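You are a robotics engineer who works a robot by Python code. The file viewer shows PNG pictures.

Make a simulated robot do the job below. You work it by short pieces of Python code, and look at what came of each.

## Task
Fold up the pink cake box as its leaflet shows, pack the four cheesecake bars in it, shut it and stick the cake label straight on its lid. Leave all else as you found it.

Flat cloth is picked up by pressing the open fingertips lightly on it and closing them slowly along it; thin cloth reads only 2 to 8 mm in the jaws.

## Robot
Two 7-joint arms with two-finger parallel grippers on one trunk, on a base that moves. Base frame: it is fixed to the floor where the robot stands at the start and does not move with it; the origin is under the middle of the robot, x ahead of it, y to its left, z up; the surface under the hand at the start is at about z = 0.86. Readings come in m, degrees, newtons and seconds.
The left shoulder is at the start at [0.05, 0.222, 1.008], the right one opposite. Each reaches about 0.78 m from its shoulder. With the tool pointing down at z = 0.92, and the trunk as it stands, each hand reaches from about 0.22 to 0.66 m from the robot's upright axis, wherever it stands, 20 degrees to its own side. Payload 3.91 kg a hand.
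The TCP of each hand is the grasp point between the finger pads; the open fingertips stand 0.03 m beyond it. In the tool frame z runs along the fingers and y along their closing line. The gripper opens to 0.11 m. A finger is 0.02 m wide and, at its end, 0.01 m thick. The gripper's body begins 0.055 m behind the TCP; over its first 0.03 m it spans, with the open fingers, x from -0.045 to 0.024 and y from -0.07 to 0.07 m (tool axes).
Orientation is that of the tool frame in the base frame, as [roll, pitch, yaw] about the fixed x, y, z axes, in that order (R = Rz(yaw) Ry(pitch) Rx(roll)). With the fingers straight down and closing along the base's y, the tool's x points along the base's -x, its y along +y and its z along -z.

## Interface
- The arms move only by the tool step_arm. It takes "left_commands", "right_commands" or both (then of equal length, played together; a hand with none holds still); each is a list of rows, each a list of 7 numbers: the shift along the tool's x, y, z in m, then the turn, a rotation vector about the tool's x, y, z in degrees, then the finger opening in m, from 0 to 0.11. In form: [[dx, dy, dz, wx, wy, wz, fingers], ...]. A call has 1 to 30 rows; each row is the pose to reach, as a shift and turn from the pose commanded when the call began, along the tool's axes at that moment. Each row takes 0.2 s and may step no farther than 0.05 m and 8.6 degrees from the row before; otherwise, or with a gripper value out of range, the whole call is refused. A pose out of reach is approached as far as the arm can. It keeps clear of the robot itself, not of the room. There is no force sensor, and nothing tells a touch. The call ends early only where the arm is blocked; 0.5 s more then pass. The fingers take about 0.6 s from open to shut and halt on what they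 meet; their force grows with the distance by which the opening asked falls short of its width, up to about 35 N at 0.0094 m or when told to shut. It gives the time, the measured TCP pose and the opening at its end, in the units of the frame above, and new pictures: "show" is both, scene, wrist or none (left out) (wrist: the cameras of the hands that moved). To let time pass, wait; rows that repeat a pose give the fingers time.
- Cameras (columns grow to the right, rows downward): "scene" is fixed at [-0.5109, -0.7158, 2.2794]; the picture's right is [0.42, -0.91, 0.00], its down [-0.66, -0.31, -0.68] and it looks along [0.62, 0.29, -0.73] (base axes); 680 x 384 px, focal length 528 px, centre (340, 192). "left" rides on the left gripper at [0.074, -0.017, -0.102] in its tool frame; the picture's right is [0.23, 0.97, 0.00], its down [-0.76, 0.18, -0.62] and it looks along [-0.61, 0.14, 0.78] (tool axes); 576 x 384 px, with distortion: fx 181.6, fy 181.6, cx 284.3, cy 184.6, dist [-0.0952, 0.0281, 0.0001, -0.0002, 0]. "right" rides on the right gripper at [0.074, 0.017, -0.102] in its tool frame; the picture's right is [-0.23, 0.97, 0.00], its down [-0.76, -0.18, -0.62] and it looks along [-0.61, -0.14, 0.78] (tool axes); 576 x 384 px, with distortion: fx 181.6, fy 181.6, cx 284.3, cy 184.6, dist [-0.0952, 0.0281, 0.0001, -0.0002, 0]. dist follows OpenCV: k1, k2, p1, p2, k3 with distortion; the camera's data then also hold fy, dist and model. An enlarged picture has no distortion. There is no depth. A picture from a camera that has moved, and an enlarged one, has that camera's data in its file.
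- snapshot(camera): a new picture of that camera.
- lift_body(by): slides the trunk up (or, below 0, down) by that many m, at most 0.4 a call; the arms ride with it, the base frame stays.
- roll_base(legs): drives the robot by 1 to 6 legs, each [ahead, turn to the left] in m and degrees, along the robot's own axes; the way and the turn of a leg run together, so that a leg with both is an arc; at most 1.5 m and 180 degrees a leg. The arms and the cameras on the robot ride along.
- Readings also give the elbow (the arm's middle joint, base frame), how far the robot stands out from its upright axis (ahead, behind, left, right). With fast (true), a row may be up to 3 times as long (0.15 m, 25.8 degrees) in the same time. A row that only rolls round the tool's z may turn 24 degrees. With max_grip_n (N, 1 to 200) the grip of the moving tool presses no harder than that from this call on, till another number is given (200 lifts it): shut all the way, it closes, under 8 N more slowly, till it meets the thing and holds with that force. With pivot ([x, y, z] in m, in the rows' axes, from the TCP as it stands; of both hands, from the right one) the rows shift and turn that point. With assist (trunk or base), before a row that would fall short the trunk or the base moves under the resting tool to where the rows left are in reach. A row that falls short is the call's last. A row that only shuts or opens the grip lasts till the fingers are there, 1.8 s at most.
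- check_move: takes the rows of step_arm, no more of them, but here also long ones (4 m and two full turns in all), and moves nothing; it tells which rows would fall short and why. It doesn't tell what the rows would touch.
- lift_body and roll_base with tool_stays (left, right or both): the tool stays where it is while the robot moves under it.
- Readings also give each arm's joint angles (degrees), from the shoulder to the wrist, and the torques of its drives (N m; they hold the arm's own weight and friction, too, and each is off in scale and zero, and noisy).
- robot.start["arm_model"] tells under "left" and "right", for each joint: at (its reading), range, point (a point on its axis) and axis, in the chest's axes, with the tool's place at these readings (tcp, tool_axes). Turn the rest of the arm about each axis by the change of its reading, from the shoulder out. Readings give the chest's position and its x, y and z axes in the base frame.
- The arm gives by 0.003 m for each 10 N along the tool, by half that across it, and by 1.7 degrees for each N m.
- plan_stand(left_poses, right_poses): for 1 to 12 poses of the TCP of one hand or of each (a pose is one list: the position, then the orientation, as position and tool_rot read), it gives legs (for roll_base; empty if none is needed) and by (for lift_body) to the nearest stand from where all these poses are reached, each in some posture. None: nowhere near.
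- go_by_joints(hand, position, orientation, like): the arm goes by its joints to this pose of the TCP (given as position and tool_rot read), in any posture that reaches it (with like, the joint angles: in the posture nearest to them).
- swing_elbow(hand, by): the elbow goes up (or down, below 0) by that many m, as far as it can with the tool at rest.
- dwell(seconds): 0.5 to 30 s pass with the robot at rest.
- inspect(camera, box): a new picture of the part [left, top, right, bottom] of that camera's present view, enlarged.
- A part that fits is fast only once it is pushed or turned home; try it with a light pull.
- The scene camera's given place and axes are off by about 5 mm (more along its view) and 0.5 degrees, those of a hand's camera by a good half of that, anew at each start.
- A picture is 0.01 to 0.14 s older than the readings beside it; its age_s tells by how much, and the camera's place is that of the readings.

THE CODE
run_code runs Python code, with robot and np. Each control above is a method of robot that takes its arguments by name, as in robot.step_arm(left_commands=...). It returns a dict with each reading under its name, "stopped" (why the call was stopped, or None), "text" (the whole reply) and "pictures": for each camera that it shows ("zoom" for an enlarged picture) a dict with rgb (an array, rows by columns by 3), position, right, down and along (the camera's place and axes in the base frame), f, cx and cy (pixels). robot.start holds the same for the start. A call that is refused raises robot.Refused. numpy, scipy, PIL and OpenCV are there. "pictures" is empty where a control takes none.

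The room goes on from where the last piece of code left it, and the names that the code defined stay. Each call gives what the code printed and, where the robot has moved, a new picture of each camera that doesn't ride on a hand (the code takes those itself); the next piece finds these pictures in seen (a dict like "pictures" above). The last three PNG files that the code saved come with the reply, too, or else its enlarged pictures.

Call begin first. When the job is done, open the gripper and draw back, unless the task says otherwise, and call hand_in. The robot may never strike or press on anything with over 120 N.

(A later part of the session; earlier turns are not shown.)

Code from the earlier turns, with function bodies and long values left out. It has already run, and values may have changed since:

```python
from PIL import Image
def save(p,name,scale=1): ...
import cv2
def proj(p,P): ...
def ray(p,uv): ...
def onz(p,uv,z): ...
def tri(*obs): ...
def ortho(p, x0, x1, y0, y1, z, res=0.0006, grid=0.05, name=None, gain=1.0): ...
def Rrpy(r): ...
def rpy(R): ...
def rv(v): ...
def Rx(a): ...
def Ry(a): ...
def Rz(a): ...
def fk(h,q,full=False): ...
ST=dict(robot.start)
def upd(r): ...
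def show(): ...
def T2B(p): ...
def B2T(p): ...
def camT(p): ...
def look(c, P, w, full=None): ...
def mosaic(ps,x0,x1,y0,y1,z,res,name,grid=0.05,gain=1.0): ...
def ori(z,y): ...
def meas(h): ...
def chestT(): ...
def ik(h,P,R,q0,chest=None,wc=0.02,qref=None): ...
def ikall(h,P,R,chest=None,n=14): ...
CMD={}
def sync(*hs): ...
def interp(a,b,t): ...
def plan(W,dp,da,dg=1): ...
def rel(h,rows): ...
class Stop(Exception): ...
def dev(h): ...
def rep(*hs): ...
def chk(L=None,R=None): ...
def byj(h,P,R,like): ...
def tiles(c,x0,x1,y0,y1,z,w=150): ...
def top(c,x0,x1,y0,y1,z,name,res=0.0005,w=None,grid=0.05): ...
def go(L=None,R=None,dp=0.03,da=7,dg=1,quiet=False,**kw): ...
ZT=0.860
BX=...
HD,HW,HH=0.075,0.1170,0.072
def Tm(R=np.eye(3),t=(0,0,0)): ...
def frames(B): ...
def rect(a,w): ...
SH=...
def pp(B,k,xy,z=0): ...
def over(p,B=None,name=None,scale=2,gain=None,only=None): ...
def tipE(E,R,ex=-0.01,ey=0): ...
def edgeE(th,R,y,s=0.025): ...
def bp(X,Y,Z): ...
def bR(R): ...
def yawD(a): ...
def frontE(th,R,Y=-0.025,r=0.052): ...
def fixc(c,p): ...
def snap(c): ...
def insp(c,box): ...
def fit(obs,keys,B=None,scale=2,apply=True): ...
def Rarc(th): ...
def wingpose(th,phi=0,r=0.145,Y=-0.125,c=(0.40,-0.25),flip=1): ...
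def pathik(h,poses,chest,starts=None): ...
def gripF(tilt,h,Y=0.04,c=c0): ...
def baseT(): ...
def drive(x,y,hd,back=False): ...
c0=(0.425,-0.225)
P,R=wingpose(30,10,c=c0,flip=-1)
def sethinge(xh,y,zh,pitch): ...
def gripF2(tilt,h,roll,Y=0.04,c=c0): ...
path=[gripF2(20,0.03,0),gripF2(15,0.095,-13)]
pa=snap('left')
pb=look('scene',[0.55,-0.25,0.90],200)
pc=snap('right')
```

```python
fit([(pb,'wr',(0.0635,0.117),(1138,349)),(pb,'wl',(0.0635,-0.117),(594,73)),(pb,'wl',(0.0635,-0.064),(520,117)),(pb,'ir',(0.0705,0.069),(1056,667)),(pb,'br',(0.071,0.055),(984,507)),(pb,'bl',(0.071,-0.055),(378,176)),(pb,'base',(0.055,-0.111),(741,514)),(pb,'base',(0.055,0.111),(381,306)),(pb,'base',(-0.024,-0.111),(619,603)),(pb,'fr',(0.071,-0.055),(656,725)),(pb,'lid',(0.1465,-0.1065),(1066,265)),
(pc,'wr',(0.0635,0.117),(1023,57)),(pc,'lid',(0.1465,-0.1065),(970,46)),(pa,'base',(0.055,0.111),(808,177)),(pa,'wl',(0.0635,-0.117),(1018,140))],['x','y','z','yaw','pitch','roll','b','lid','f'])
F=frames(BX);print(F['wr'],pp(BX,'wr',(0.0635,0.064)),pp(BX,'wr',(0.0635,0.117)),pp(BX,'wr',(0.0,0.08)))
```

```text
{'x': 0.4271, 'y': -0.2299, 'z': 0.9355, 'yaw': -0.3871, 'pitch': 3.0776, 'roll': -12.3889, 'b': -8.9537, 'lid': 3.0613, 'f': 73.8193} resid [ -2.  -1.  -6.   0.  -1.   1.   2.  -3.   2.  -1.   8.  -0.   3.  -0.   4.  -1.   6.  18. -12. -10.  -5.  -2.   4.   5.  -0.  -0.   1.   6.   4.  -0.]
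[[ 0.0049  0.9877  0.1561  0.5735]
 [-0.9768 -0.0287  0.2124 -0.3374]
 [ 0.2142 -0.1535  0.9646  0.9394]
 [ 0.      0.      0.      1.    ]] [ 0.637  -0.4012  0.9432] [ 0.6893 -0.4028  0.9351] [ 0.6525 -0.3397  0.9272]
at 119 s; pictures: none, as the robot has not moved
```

```python
def pinchpose(B,k,xy,zdir,ysign,dn=0):
    M=frames(B)[k];return (M@[xy[0],xy[1],dn,1])[:3],ori(M[:3,:3]@[zdir[0],zdir[1],0],ysign*M[:3,2])
ph=np.radians(10)
Pw,Rw=pinchpose(BX,'wr',(0.018,0.082),(-np.cos(ph),np.sin(ph)),-1)
path=[(Pw-0.11*Rw[:,2]+[-0.02,0,0.05],Rw,0.05),(Pw-0.09*Rw[:,2],),(Pw,)]
chk(R=path)
go(R=path[:2],dp=0.02)
pc=snap('right');over(pc,name='c.png');pb=look('scene',[0.6,-0.35,0.92],140);over(pb,name='b.png')
```

```text
every row is in reach
right at [ 0.6383 -0.4426  0.9505] dev mm [-1.2  0.8 -1.6] deg [-0.   0.1  0. ] gap 0.0499 q [ 62  59 -89  46   0  70 -17]
at 121 s; pictures: scene, c.png, b.png
```

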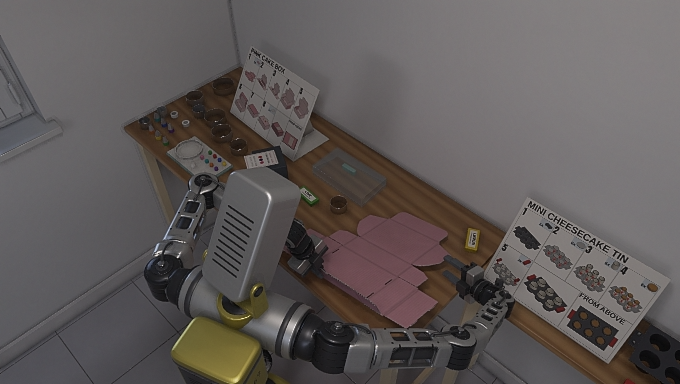

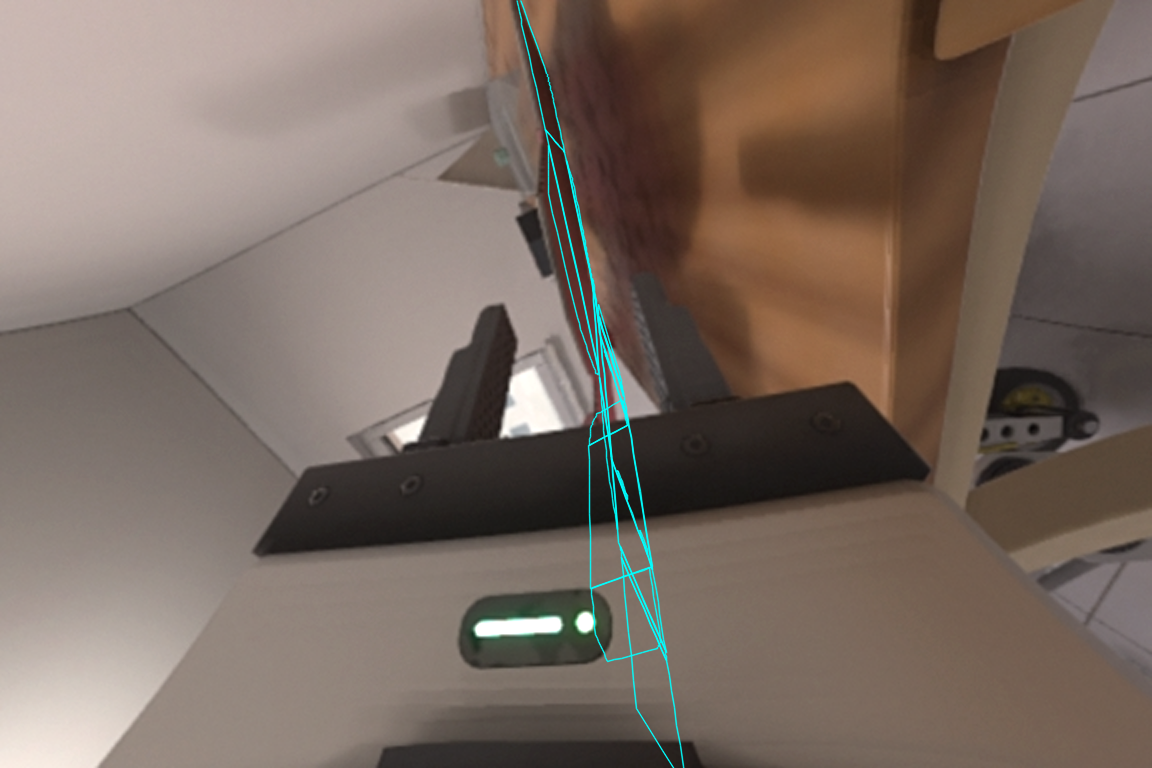

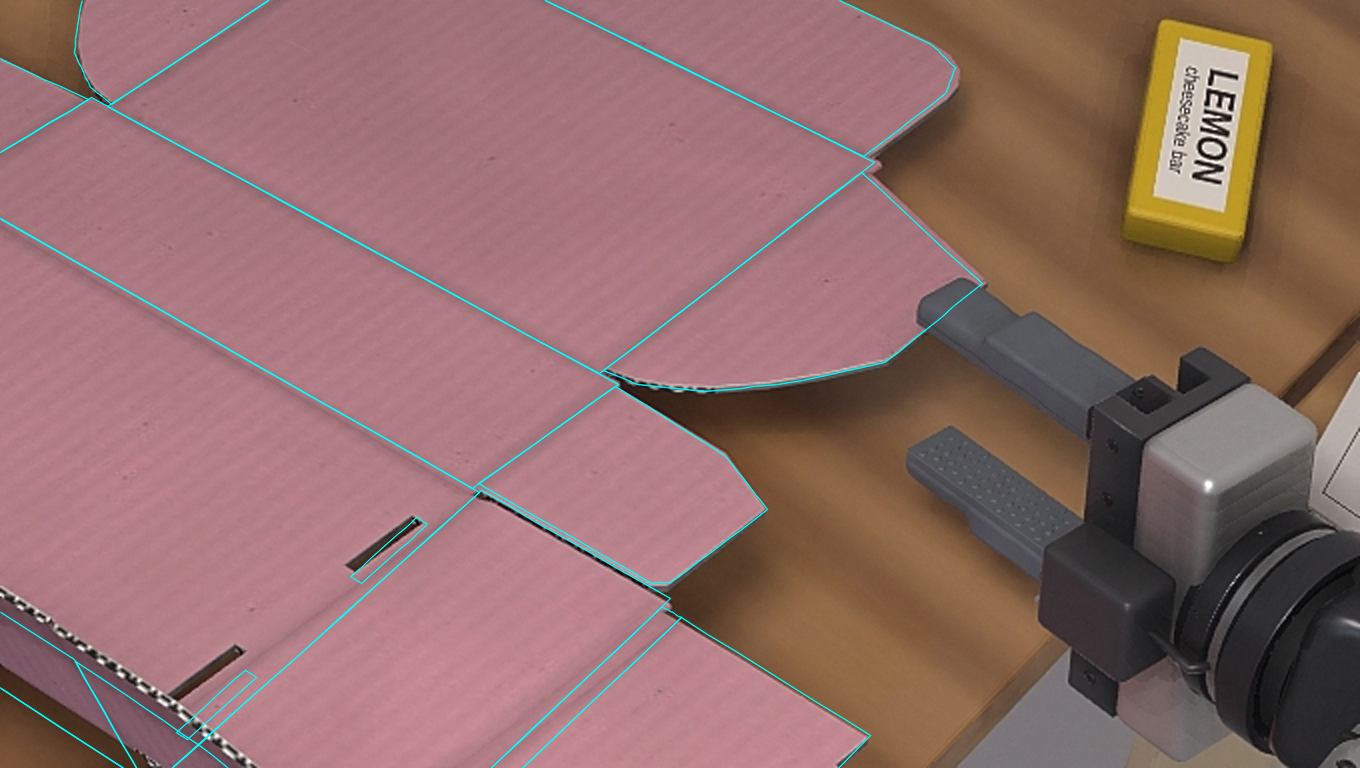

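```python
go(R=[(Pw,)],dp=0.015)
go(R=[(None,None,0.0)],dg=0.01)
pc=snap('right');over(pc,name='c.png');pb=look('scene',[0.6,-0.35,0.92],140);over(pb,name='b.png')
```

```text
right at [ 0.6536 -0.3563  0.9312] dev mm [-0.9  1.   0.5] deg [-0.2  0.1 -0. ] gap 0.0499 q [ 64  50 -92  46   2  61 -17]
right at [ 0.6539 -0.3564  0.9308] dev mm [-0.7  0.9  0.1] deg [-0.2  0.1  0.1] gap 0.0025 q [ 64  50 -92  46   2  61 -17]
at 124 s; pictures: scene, c.png, b.png
```

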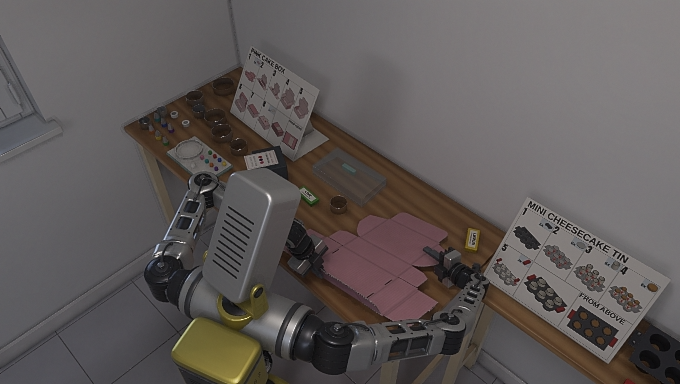

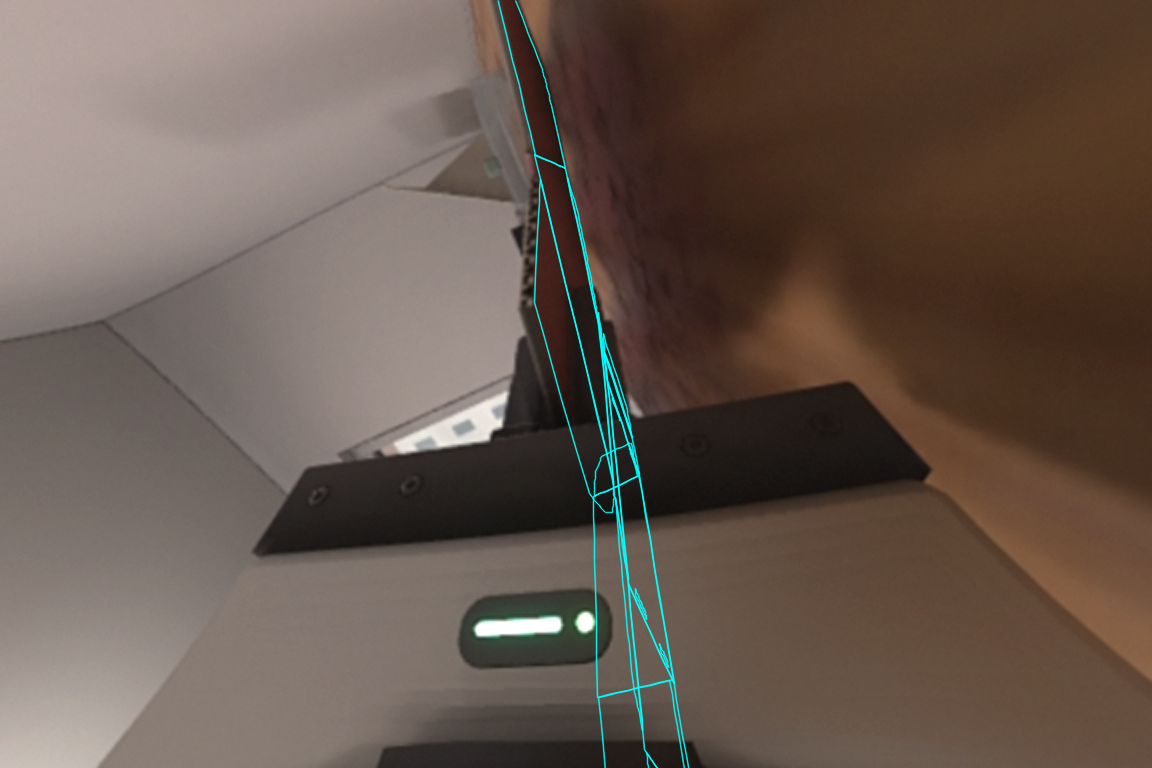

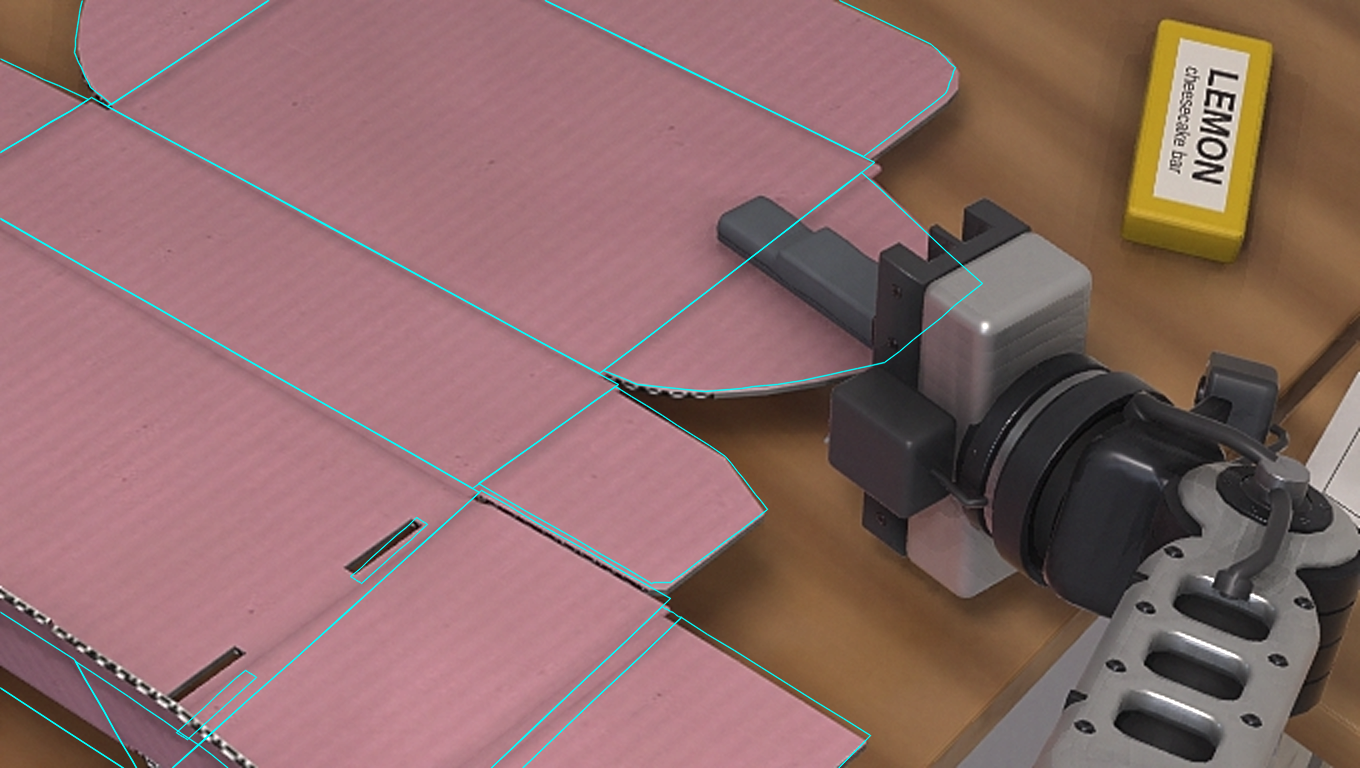

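```python
O0=np.array([c0[0]-HD,c0[1],0.8615+0.095]);p_=Rx(13)@(CMD['right'][0]-O0);R_=Rx(13)@CMD['right'][1]
n_=-R_[:,1];pitch0=np.degrees(np.arctan2(-n_[0],n_[2]));print(p_,np.hypot(p_[0],p_[2]),pitch0,n_)
RL0=Ry(pitch0)@R_;YW=p_[1];rW=0.080
def lidpose(b,l,h=0,roll=0,bp_=0,xh=c0[0]-HD):
    # b: back wall, l: lid crease, bp_: floor pitch up
    d=lambda a:np.array([np.cos(np.radians(a)),0,np.sin(np.radians(a))])
    p=0.15*d(bp_)+0.0725*d(bp_+b)+rW*d(bp_+b+l)+[0,YW,0]
    return np.array([xh,c0[1],0.8615+h])+Rx(roll)@p,Rx(roll)@Ry(-(bp_+b+l))@RL0
print(lidpose(2,2,0.095,-13,-15)[0],CMD['right'][0])
```

```text
[ 0.3045 -0.1231 -0.0549] 0.30944611908990327 -8.981679185692023 [ 0.1561 -0.0101  0.9877]
[ 0.6441 -0.3608  0.9156] [ 0.6545 -0.3573  0.9307]
at 124 s; pictures: none, as the robot has not moved
```

```python
rW=0.085
Ls=[];Rs=[]
for t in np.linspace(0.1,1,10):
    h=0.095*(1-t)+0.001*t;ro=-13*(1-t)
    Ls.append(gripF2(15*(1-t),h,ro));Rs.append(lidpose(30*t,1+7*t,h,ro,-10.5*(1-t)))
print(np.array([r[0] for r in Rs]))
chk(L=Ls,R=Rs)
go(L=Ls,R=Rs,dp=0.008)
BX.update(x=0.425,y=-0.227,z=0.8615,yaw=0,pitch=0,roll=0,f=90,b=30,lid=8)
pa=snap('left');over(pa,name='a.png');pb=look('scene',[0.55,-0.25,0.90],200);over(pb,name='b.png')
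```

```text
[[ 0.6547 -0.3536  0.9331]
 [ 0.6558 -0.3506  0.9354]
 [ 0.6559 -0.3482  0.9378]
 [ 0.6551 -0.3463  0.9403]
 [ 0.6532 -0.3451  0.9428]
 [ 0.6504 -0.3445  0.9451]
 [ 0.6466 -0.3446  0.9472]
 [ 0.6419 -0.3452  0.9489]
 [ 0.6362 -0.3464  0.9503]
 [ 0.6298 -0.3481  0.9511]]
every row is in reach
left at [ 0.3488 -0.1825  0.9106] dev mm [-1.2  2.5 -1.9] deg [ 0.1  0.7 -0.2] gap 0.0028 q [  84    6 -103   96   83  -78  -19]
right at [ 0.6311 -0.3477  0.9525] dev mm [1.3 0.4 1.4] deg [-0.   0.2 -0.5] gap 0.0025 q [ 52  46 -76  42  10  74 -70]
at 128 s; pictures: scene, a.png, b.png
```

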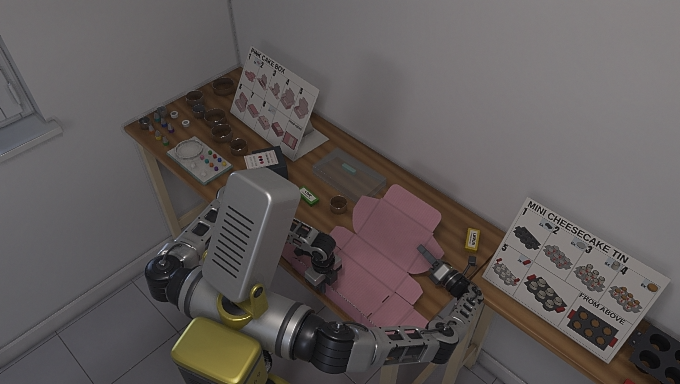

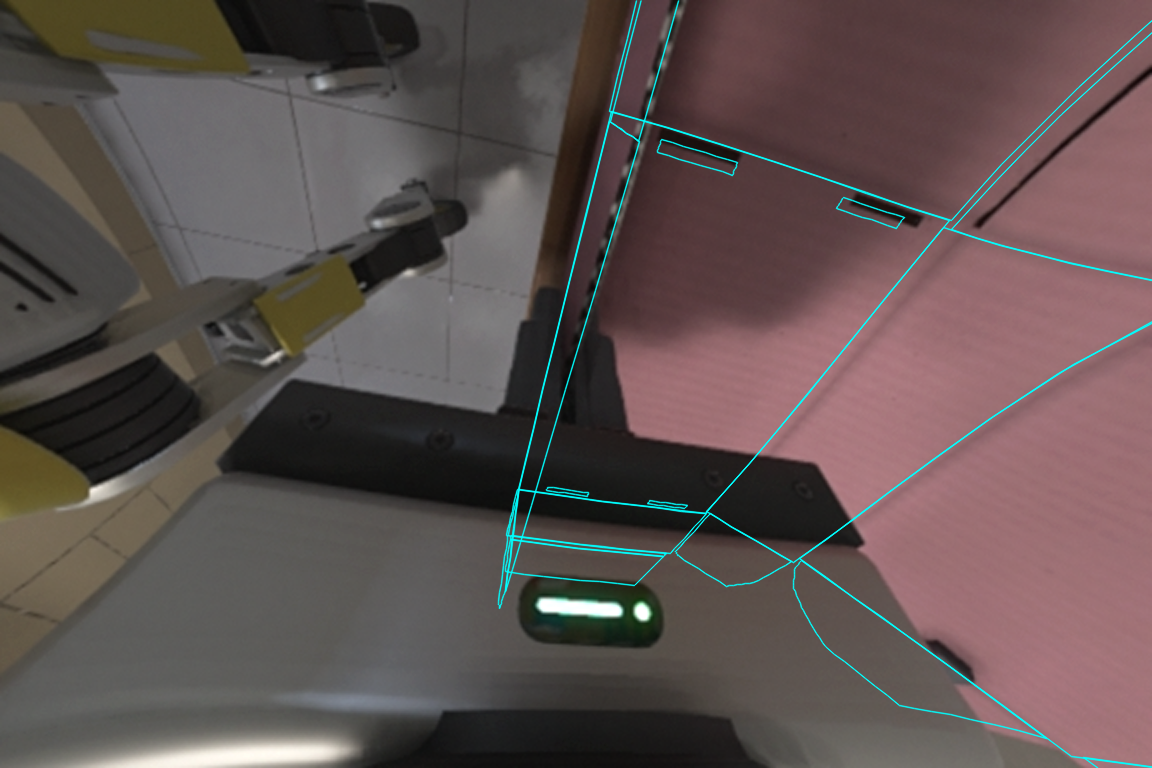

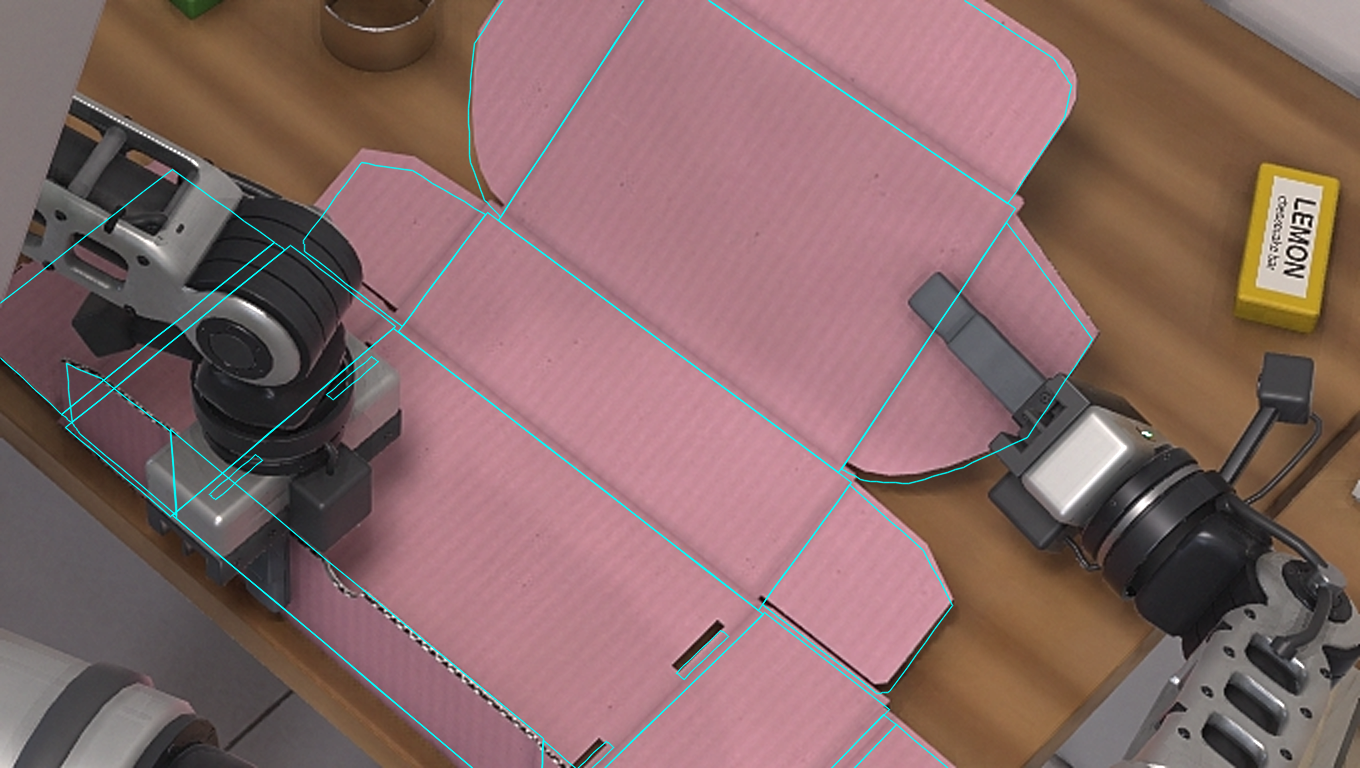

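```python
Ls=[];Rs=[]
for t in np.linspace(0.125,1,8):
    Ls.append(gripF2(20*t,0.001,0));Rs.append(lidpose(30+60*t,8*(1-t)))
chk(L=Ls,R=Rs)
go(L=Ls,R=Rs,dp=0.008)
BX.update(f=70,b=90,lid=0)
pa=snap('left');over(pa,name='a.png');pb=look('scene',[0.48,-0.25,0.97],200);over(pb,name='b.png');over(snap('right'),name='c.png')
```

```text
every row is in reach
left at [ 0.3335 -0.1843  0.908 ] dev mm [ 0.6  0.7 -1.5] deg [-0.   0.4  0.1] gap 0.0028 q [  85    8 -109  114   57  -74    4]
right at [ 0.5011 -0.3482  1.0215] dev mm [ 1.1 -0.1  2.5] deg [ 0.1 -0.4 -0.3] gap 0.0025 q [  35   70  -61   89   10   61 -125]
at 134 s; pictures: scene, a.png, b.png, c.png
```

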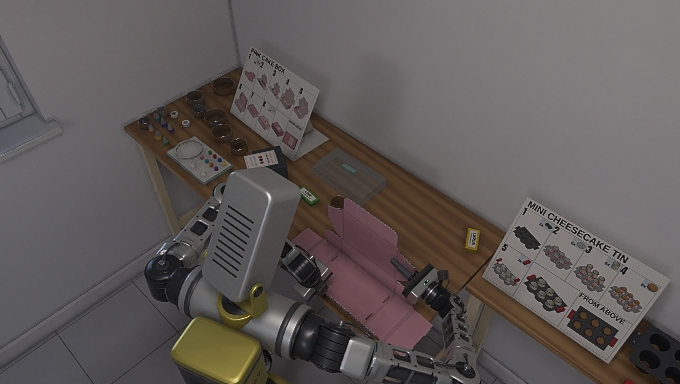

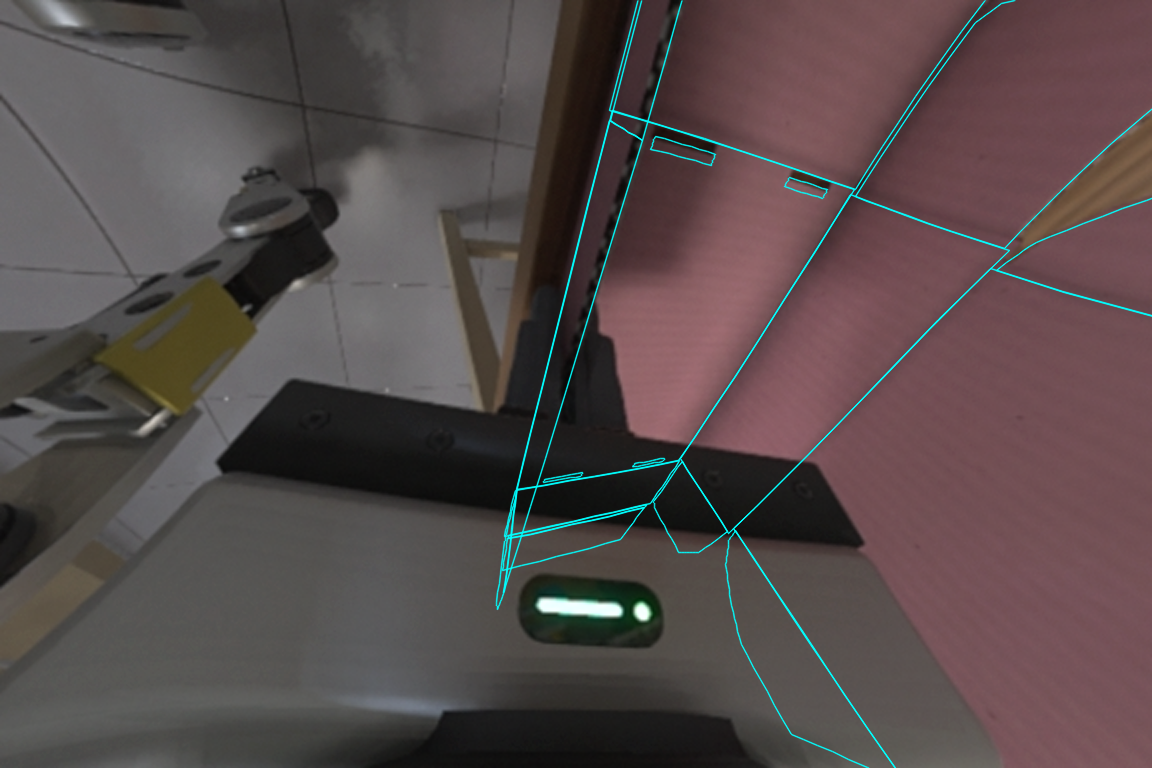

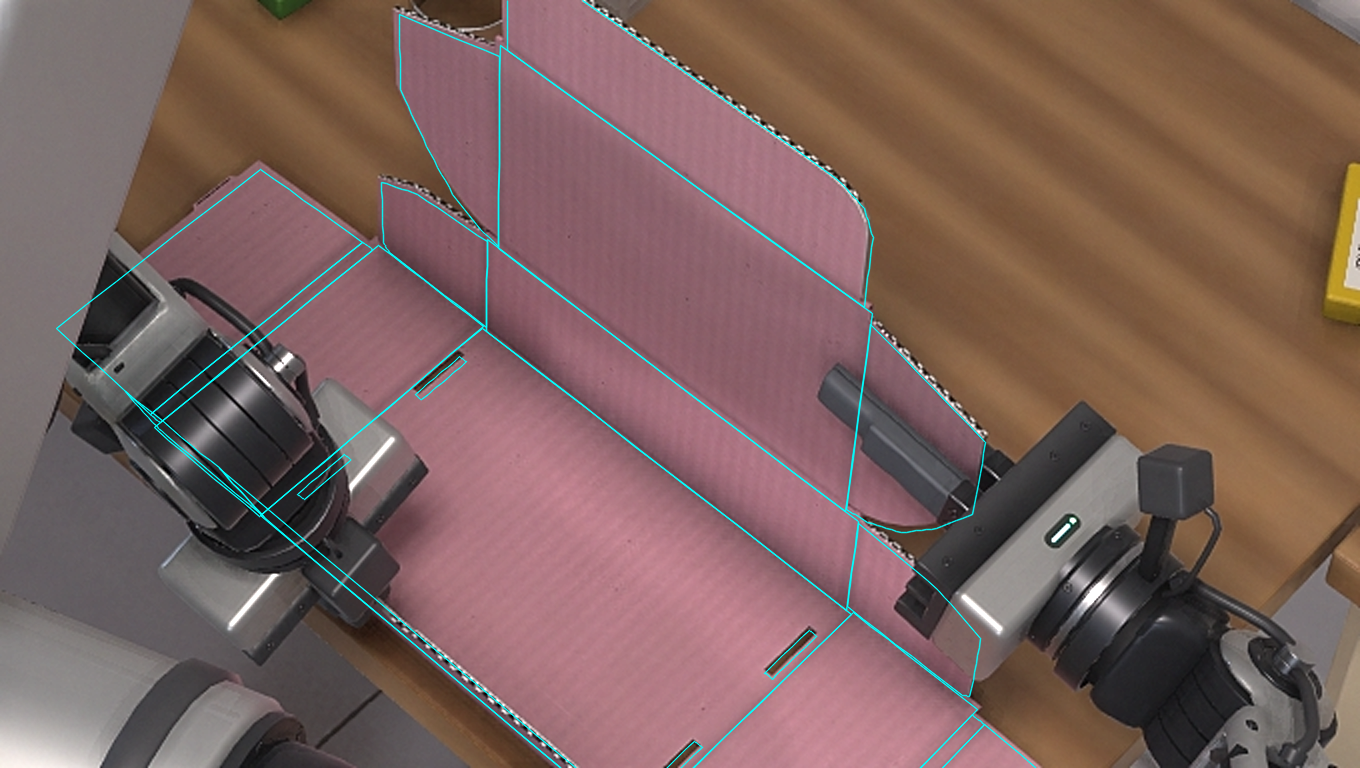

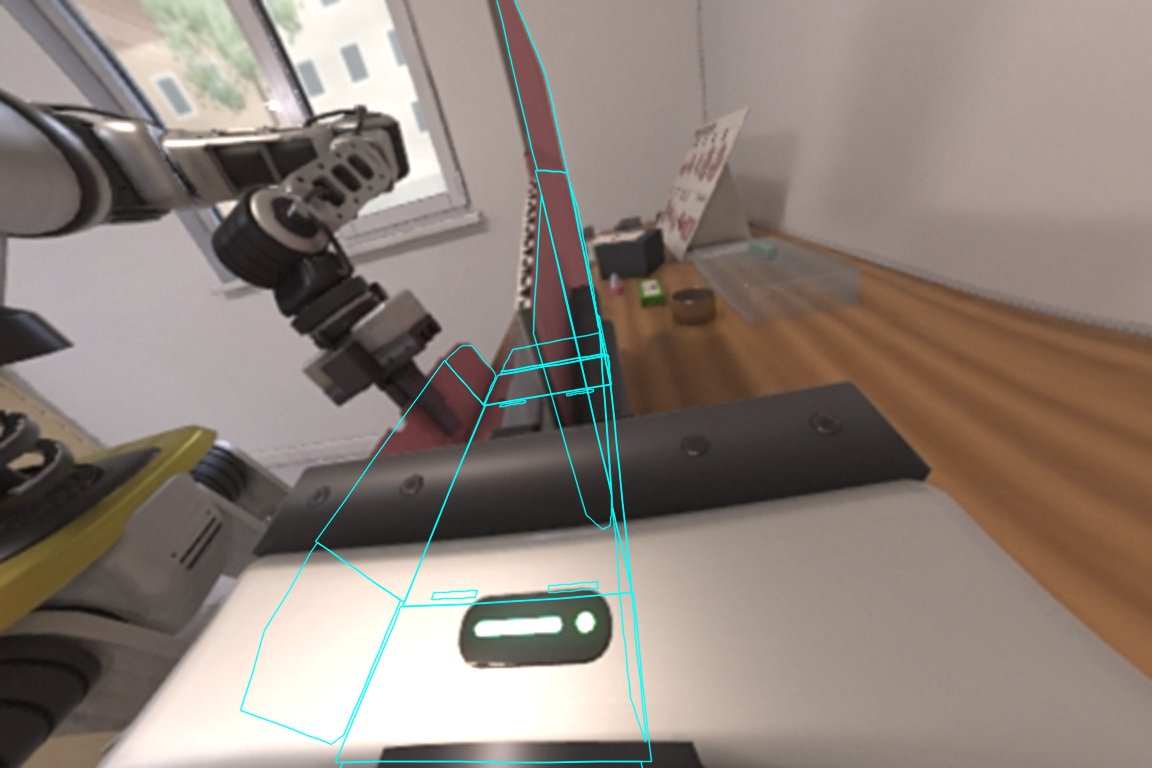

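```python
rW=0.087
Ls=[];Rs=[]
for t in np.linspace(0.125,1,8):
    Ls.append(gripF2(20+6*min(1,2*t),0.001,0));Rs.append(lidpose(90+43*t,-17*t))
chk(L=Ls,R=Rs)
go(L=Ls,R=Rs,dp=0.006)
BX.update(f=64,b=133,lid=-17)
pa=snap('left');over(pa,name='a.png');over(snap('right'),name='c.png')
go(L=Ls[::-1]+[gripF2(0,0.001,0)],R=Rs[::-1]+[lidpose(90,0)],dp=0.008)
go(R=[(None,None,0.06)],dg=0.01)
BX.update(f=90,b=90,lid=0)
pb=snap('right');over(pb,name='b.png')
```

```text
every row is in reach
left at [ 0.3276 -0.1834  0.9064] dev mm [-0.5  1.6 -1. ] deg [-0.1  0.4 -0.5] gap 0.0028 q [  84    8 -112  118   48  -75   10]
right at [ 0.4141 -0.3483  0.9947] dev mm [ 1.7 -0.1  2. ] deg [ 0.2 -1.2 -0.7] gap 0.0025 q [  23   77  -61  103   12   59 -164]
left at [ 0.3504 -0.1844  0.9108] dev mm [ 0.4  0.6 -1.7] deg [-0.3  0.2 -0.2] gap 0.0028 q [  84    6 -103   96   83  -77  -18]
right at [ 0.5    -0.3478  1.0218] dev mm [0.  0.3 0.8] deg [-0.2 -0.  -0.1] gap 0.0025 q [  35   70  -62   90   10   60 -125]
right at [ 0.5001 -0.3478  1.022 ] dev mm [0.1 0.3 1. ] deg [-0.   0.2  0.1] gap 0.0592 q [  35   70  -62   90   10   61 -124]
at 144 s; pictures: scene, a.png, c.png, b.png
```

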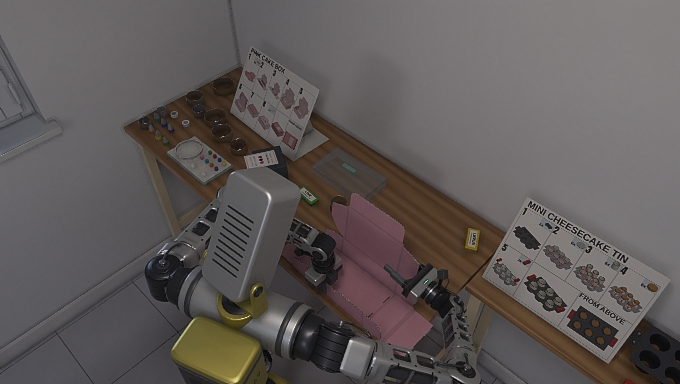

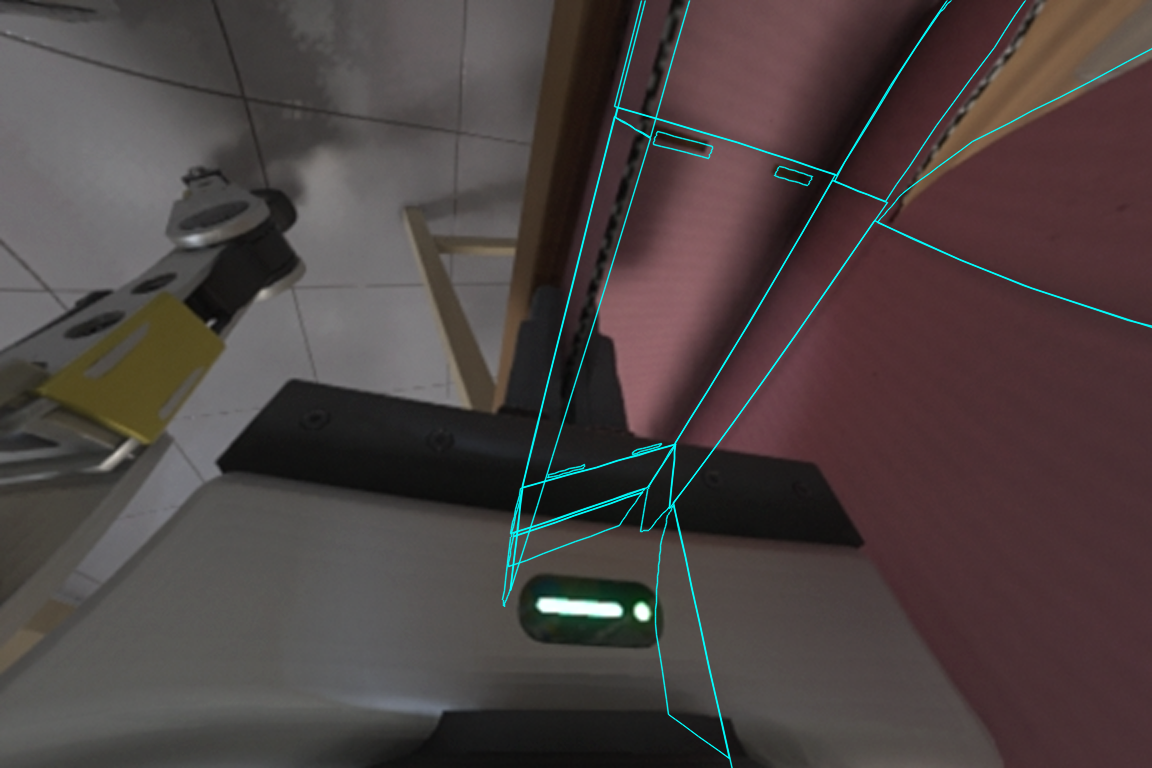

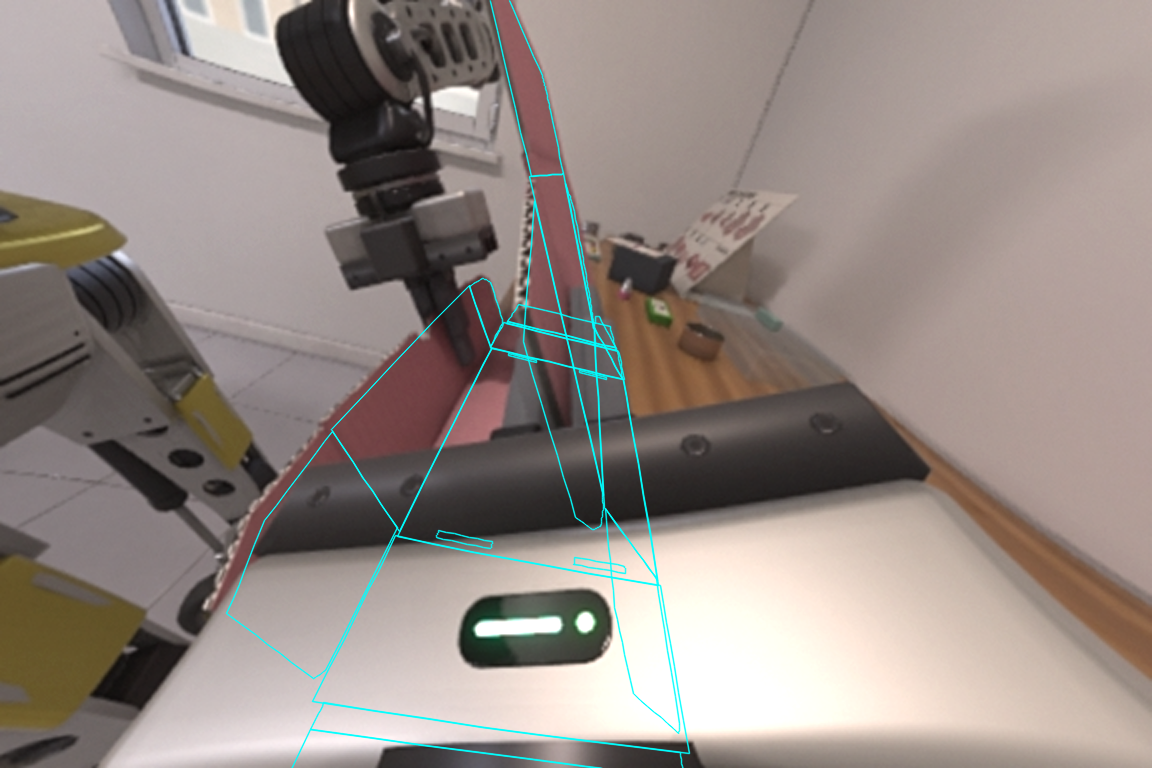

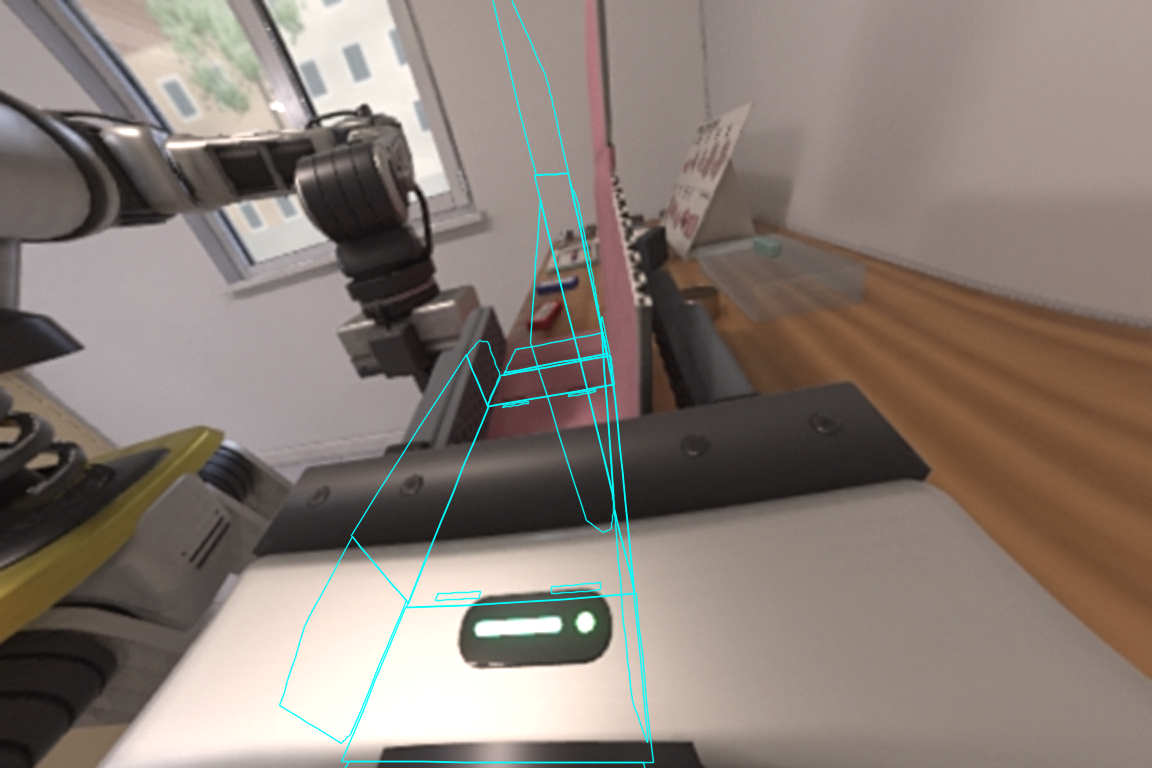

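```python
go(R=[(None,None,0.0)],dg=0.008,quiet=True)
Ls=[];Rs=[]
for t in np.linspace(0.125,1,8):
    Ls.append(gripF2(26*min(1,2*t),0.001,0));Rs.append(lidpose(90+50*t,-21*t))
go(L=Ls,R=Rs,dp=0.006)
go(L=Ls[::-1]+[gripF2(0,0.001,0)],R=Rs[::-1]+[lidpose(90,0)],dp=0.008,quiet=True)
go(R=[(None,None,0.07)],dg=0.01)
pb=snap('right');over(pb,name='b.png');over(snap('left'),name='a.png')
```

```text
left at [ 0.3282 -0.1843  0.9061] dev mm [ 0.1  0.7 -1.3] deg [ 0.   0.2 -0.1] gap 0.0028 q [  86    8 -112  118   48  -75   10]
right at [ 0.4026 -0.3484  0.9894] dev mm [ 0.3 -0.3  5.2] deg [ 0.1 -1.1 -0.4] gap 0.0024 q [  22   77  -62  104   12   59 -168]
right at [ 0.4998 -0.3465  1.0212] dev mm [-0.2  1.6  0.2] deg [-0.   0.3 -0.1] gap 0.0707 q [  35   70  -62   90   10   60 -124]
at 160 s; pictures: scene, b.png, a.png
```

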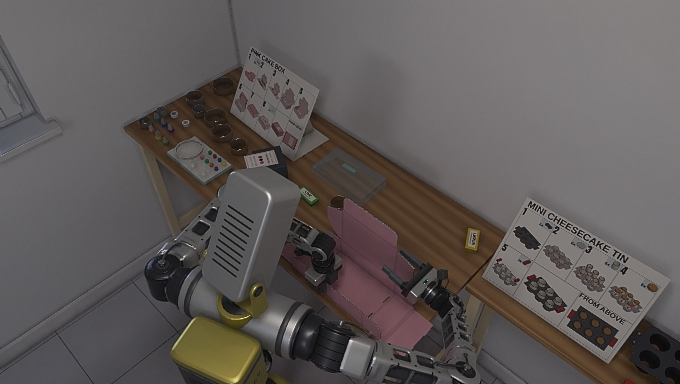

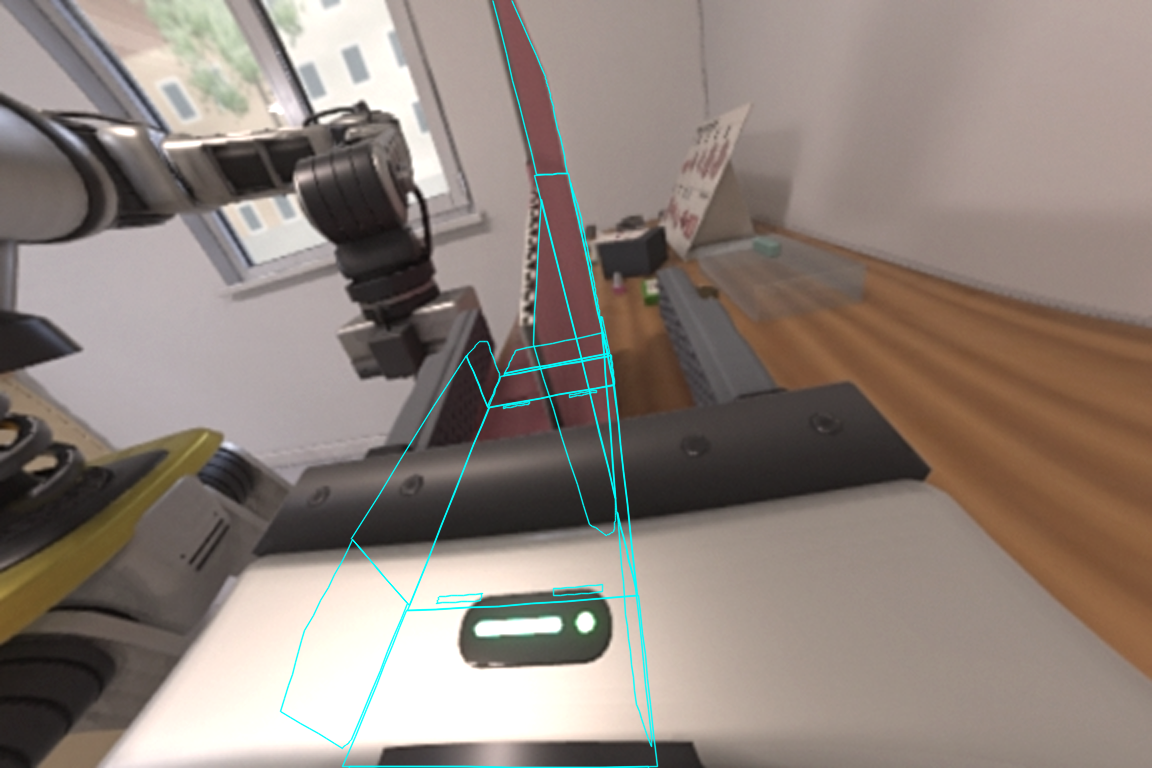

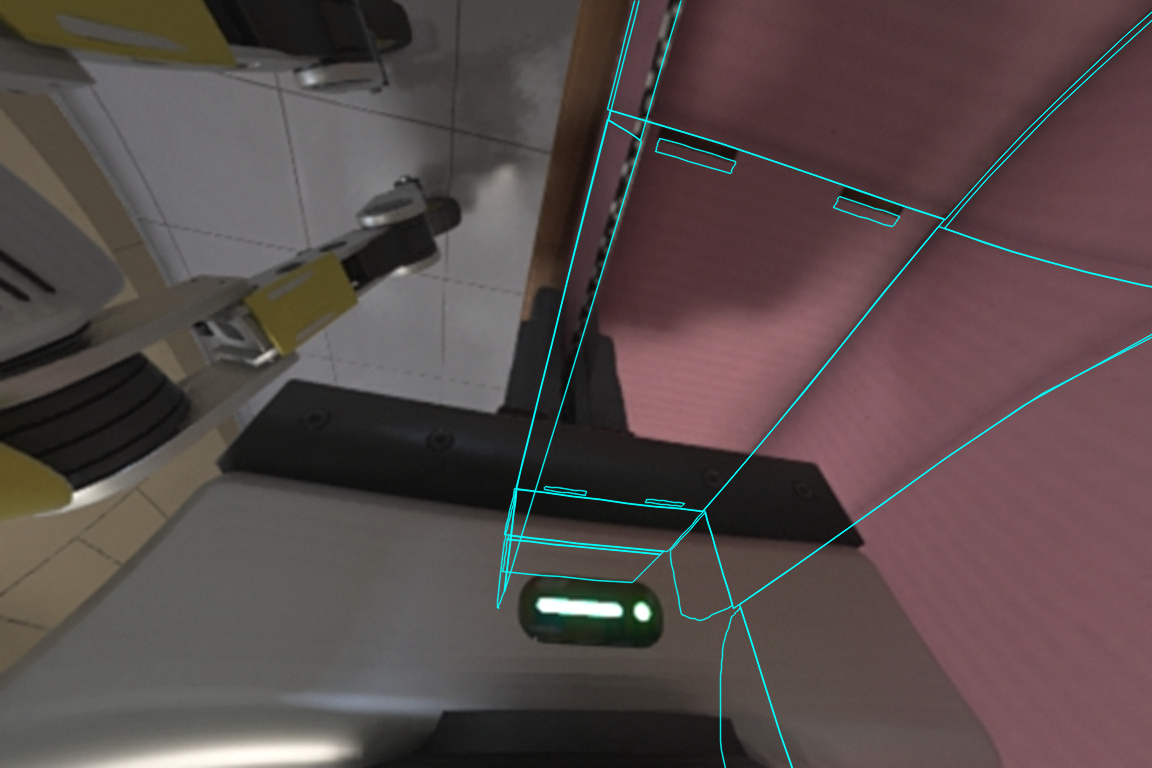

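```python
go(R=[(CMD['right'][0]-0.10*CMD['right'][1][:,2]+[0,0,0.0],)],dp=0.02)
BX.update(y=-0.224)
def gparts(h,g):
    s=1 if h=='right' else -1;P={}
    for n,sg in(('f+',1),('f-',-1)):
        P[n+'tip']=((-.0105,.0105),sorted((sg*g/2,sg*(g/2+0.0105))),(0.003,0.03))
        P[n]=((-.0115,.0115),sorted((sg*g/2,sg*(g/2+0.017))),(-0.056,0.003))
    w=max(0.056,g/2+0.018)
    P['body']=((-.024,.024),(-w,w),(-0.103,-0.055));P['box']=((-.045,-.024),(-.018,.018),(-0.10,-0.06))
    P['wrist']=((-.033,.033),(-.033,.033),(-0.225,-0.103));P['cam']=((0.066,0.098),(s*0.019-.016,s*0.019+.016),(-0.128,-0.096))
    return P
def boxdist(pts,b):
    lo=np.array([v[0] for v in b]);hi=np.array([v[1] for v in b]);d=np.maximum(lo-pts,pts-hi)
    return np.linalg.norm(np.maximum(d,0),axis=1)+np.minimum(d.max(1),0)
from matplotlib.path import Path as _P
```

```text
right at [ 0.5009 -0.4454  1.0054] dev mm [-0.1  1.3  1.1] deg [-0.   0.3 -0.2] gap 0.0707 q [  29   76  -60   78   12   78 -126]
Traceback (most recent call last):
  File "code39", line 16, in <module>
    from matplotlib.path import Path as _P
ModuleNotFoundError: No module named 'matplotlib'
at 162 s; pictures: scene
```

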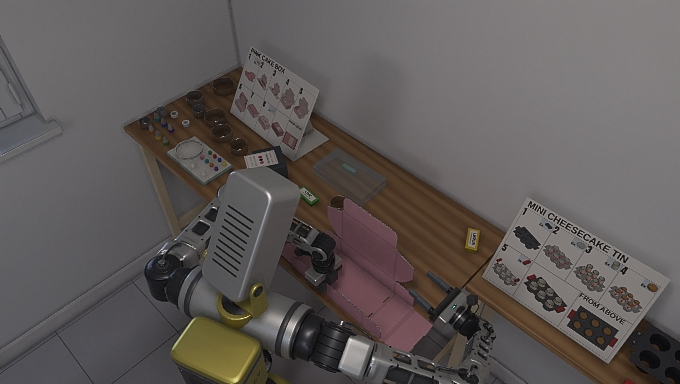

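```python
def samp(poly,st=0.004):
    poly=np.array(poly,np.float32);lo=poly.min(0);hi=poly.max(0)
    pts=[(a,b) for a in np.arange(lo[0],hi[0],st) for b in np.arange(lo[1],hi[1],st) if cv2.pointPolygonTest(poly*1000,(float(a*1000),float(b*1000)),False)>0]
    for i in range(len(poly)):
        a,b=poly[i],poly[(i+1)%len(poly)];pts+=list(np.linspace(a,b,int(np.linalg.norm(b-a)/0.002)+2))
    pts=np.array(pts);return np.c_[pts,np.zeros(len(pts)),np.ones(len(pts))]
SP={k:samp(v) for k,v in SH.items()}
def corners(b): return np.array([[x,y,z] for x in b[0] for y in b[1] for z in b[2]])
def clear(h,P,R,g,B=None,thr=0.008,other=None):
    F=frames(B or BX);out={}
    for k in SH:
        q=((SP[k]@F[k].T)[:,:3]-P)@R
        for n,b in gparts(h,g).items():
            d=boxdist(q,b).min()-0.0015
            if d<thr:out[n+':'+k]=round(d*1000)
    for n,b in gparts(h,g).items():
        c=corners(b)@R.T+P;d=c[:,2].min()-ZT
        if d<thr:out[n+':table']=round(d*1000)
        if other is not None:
            h2='left' if h=='right' else 'right'
            gp=np.array([[x,y,z] for x in np.linspace(*b[0],5) for y in np.linspace(*b[1],6) for z in np.linspace(*b[2],6)])@R.T+P
            for n2,b2 in gparts(h2,other[2]).items():
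                d=boxdist((gp-other[0])@other[1],b2).min()
                if d<thr+0.007:out[n+':OTHER '+n2]=round(d*1000)
    return out
def overg(p,h,name,scale=2):
    im=over(p,scale=scale).copy();P,R=meas(h)
    for n,b in gparts(h,ST[h+'_finger_gap']).items():
        c=((proj(p,corners(b)@R.T+P)+.5)*scale-.5).round().astype(int)
        for i in range(8):
            for j in(1,2,4):
                if not i&j: cv2.line(im,tuple(c[i].tolist()),tuple(c[i|j].tolist()),(255,255,0),1,cv2.LINE_AA)
    Image.fromarray(im).save(name)
overg(look('scene',meas('right')[0]+[0,-0.05,0],120),'right','a.png')
```

```text
at 162 s; pictures: a.png
```

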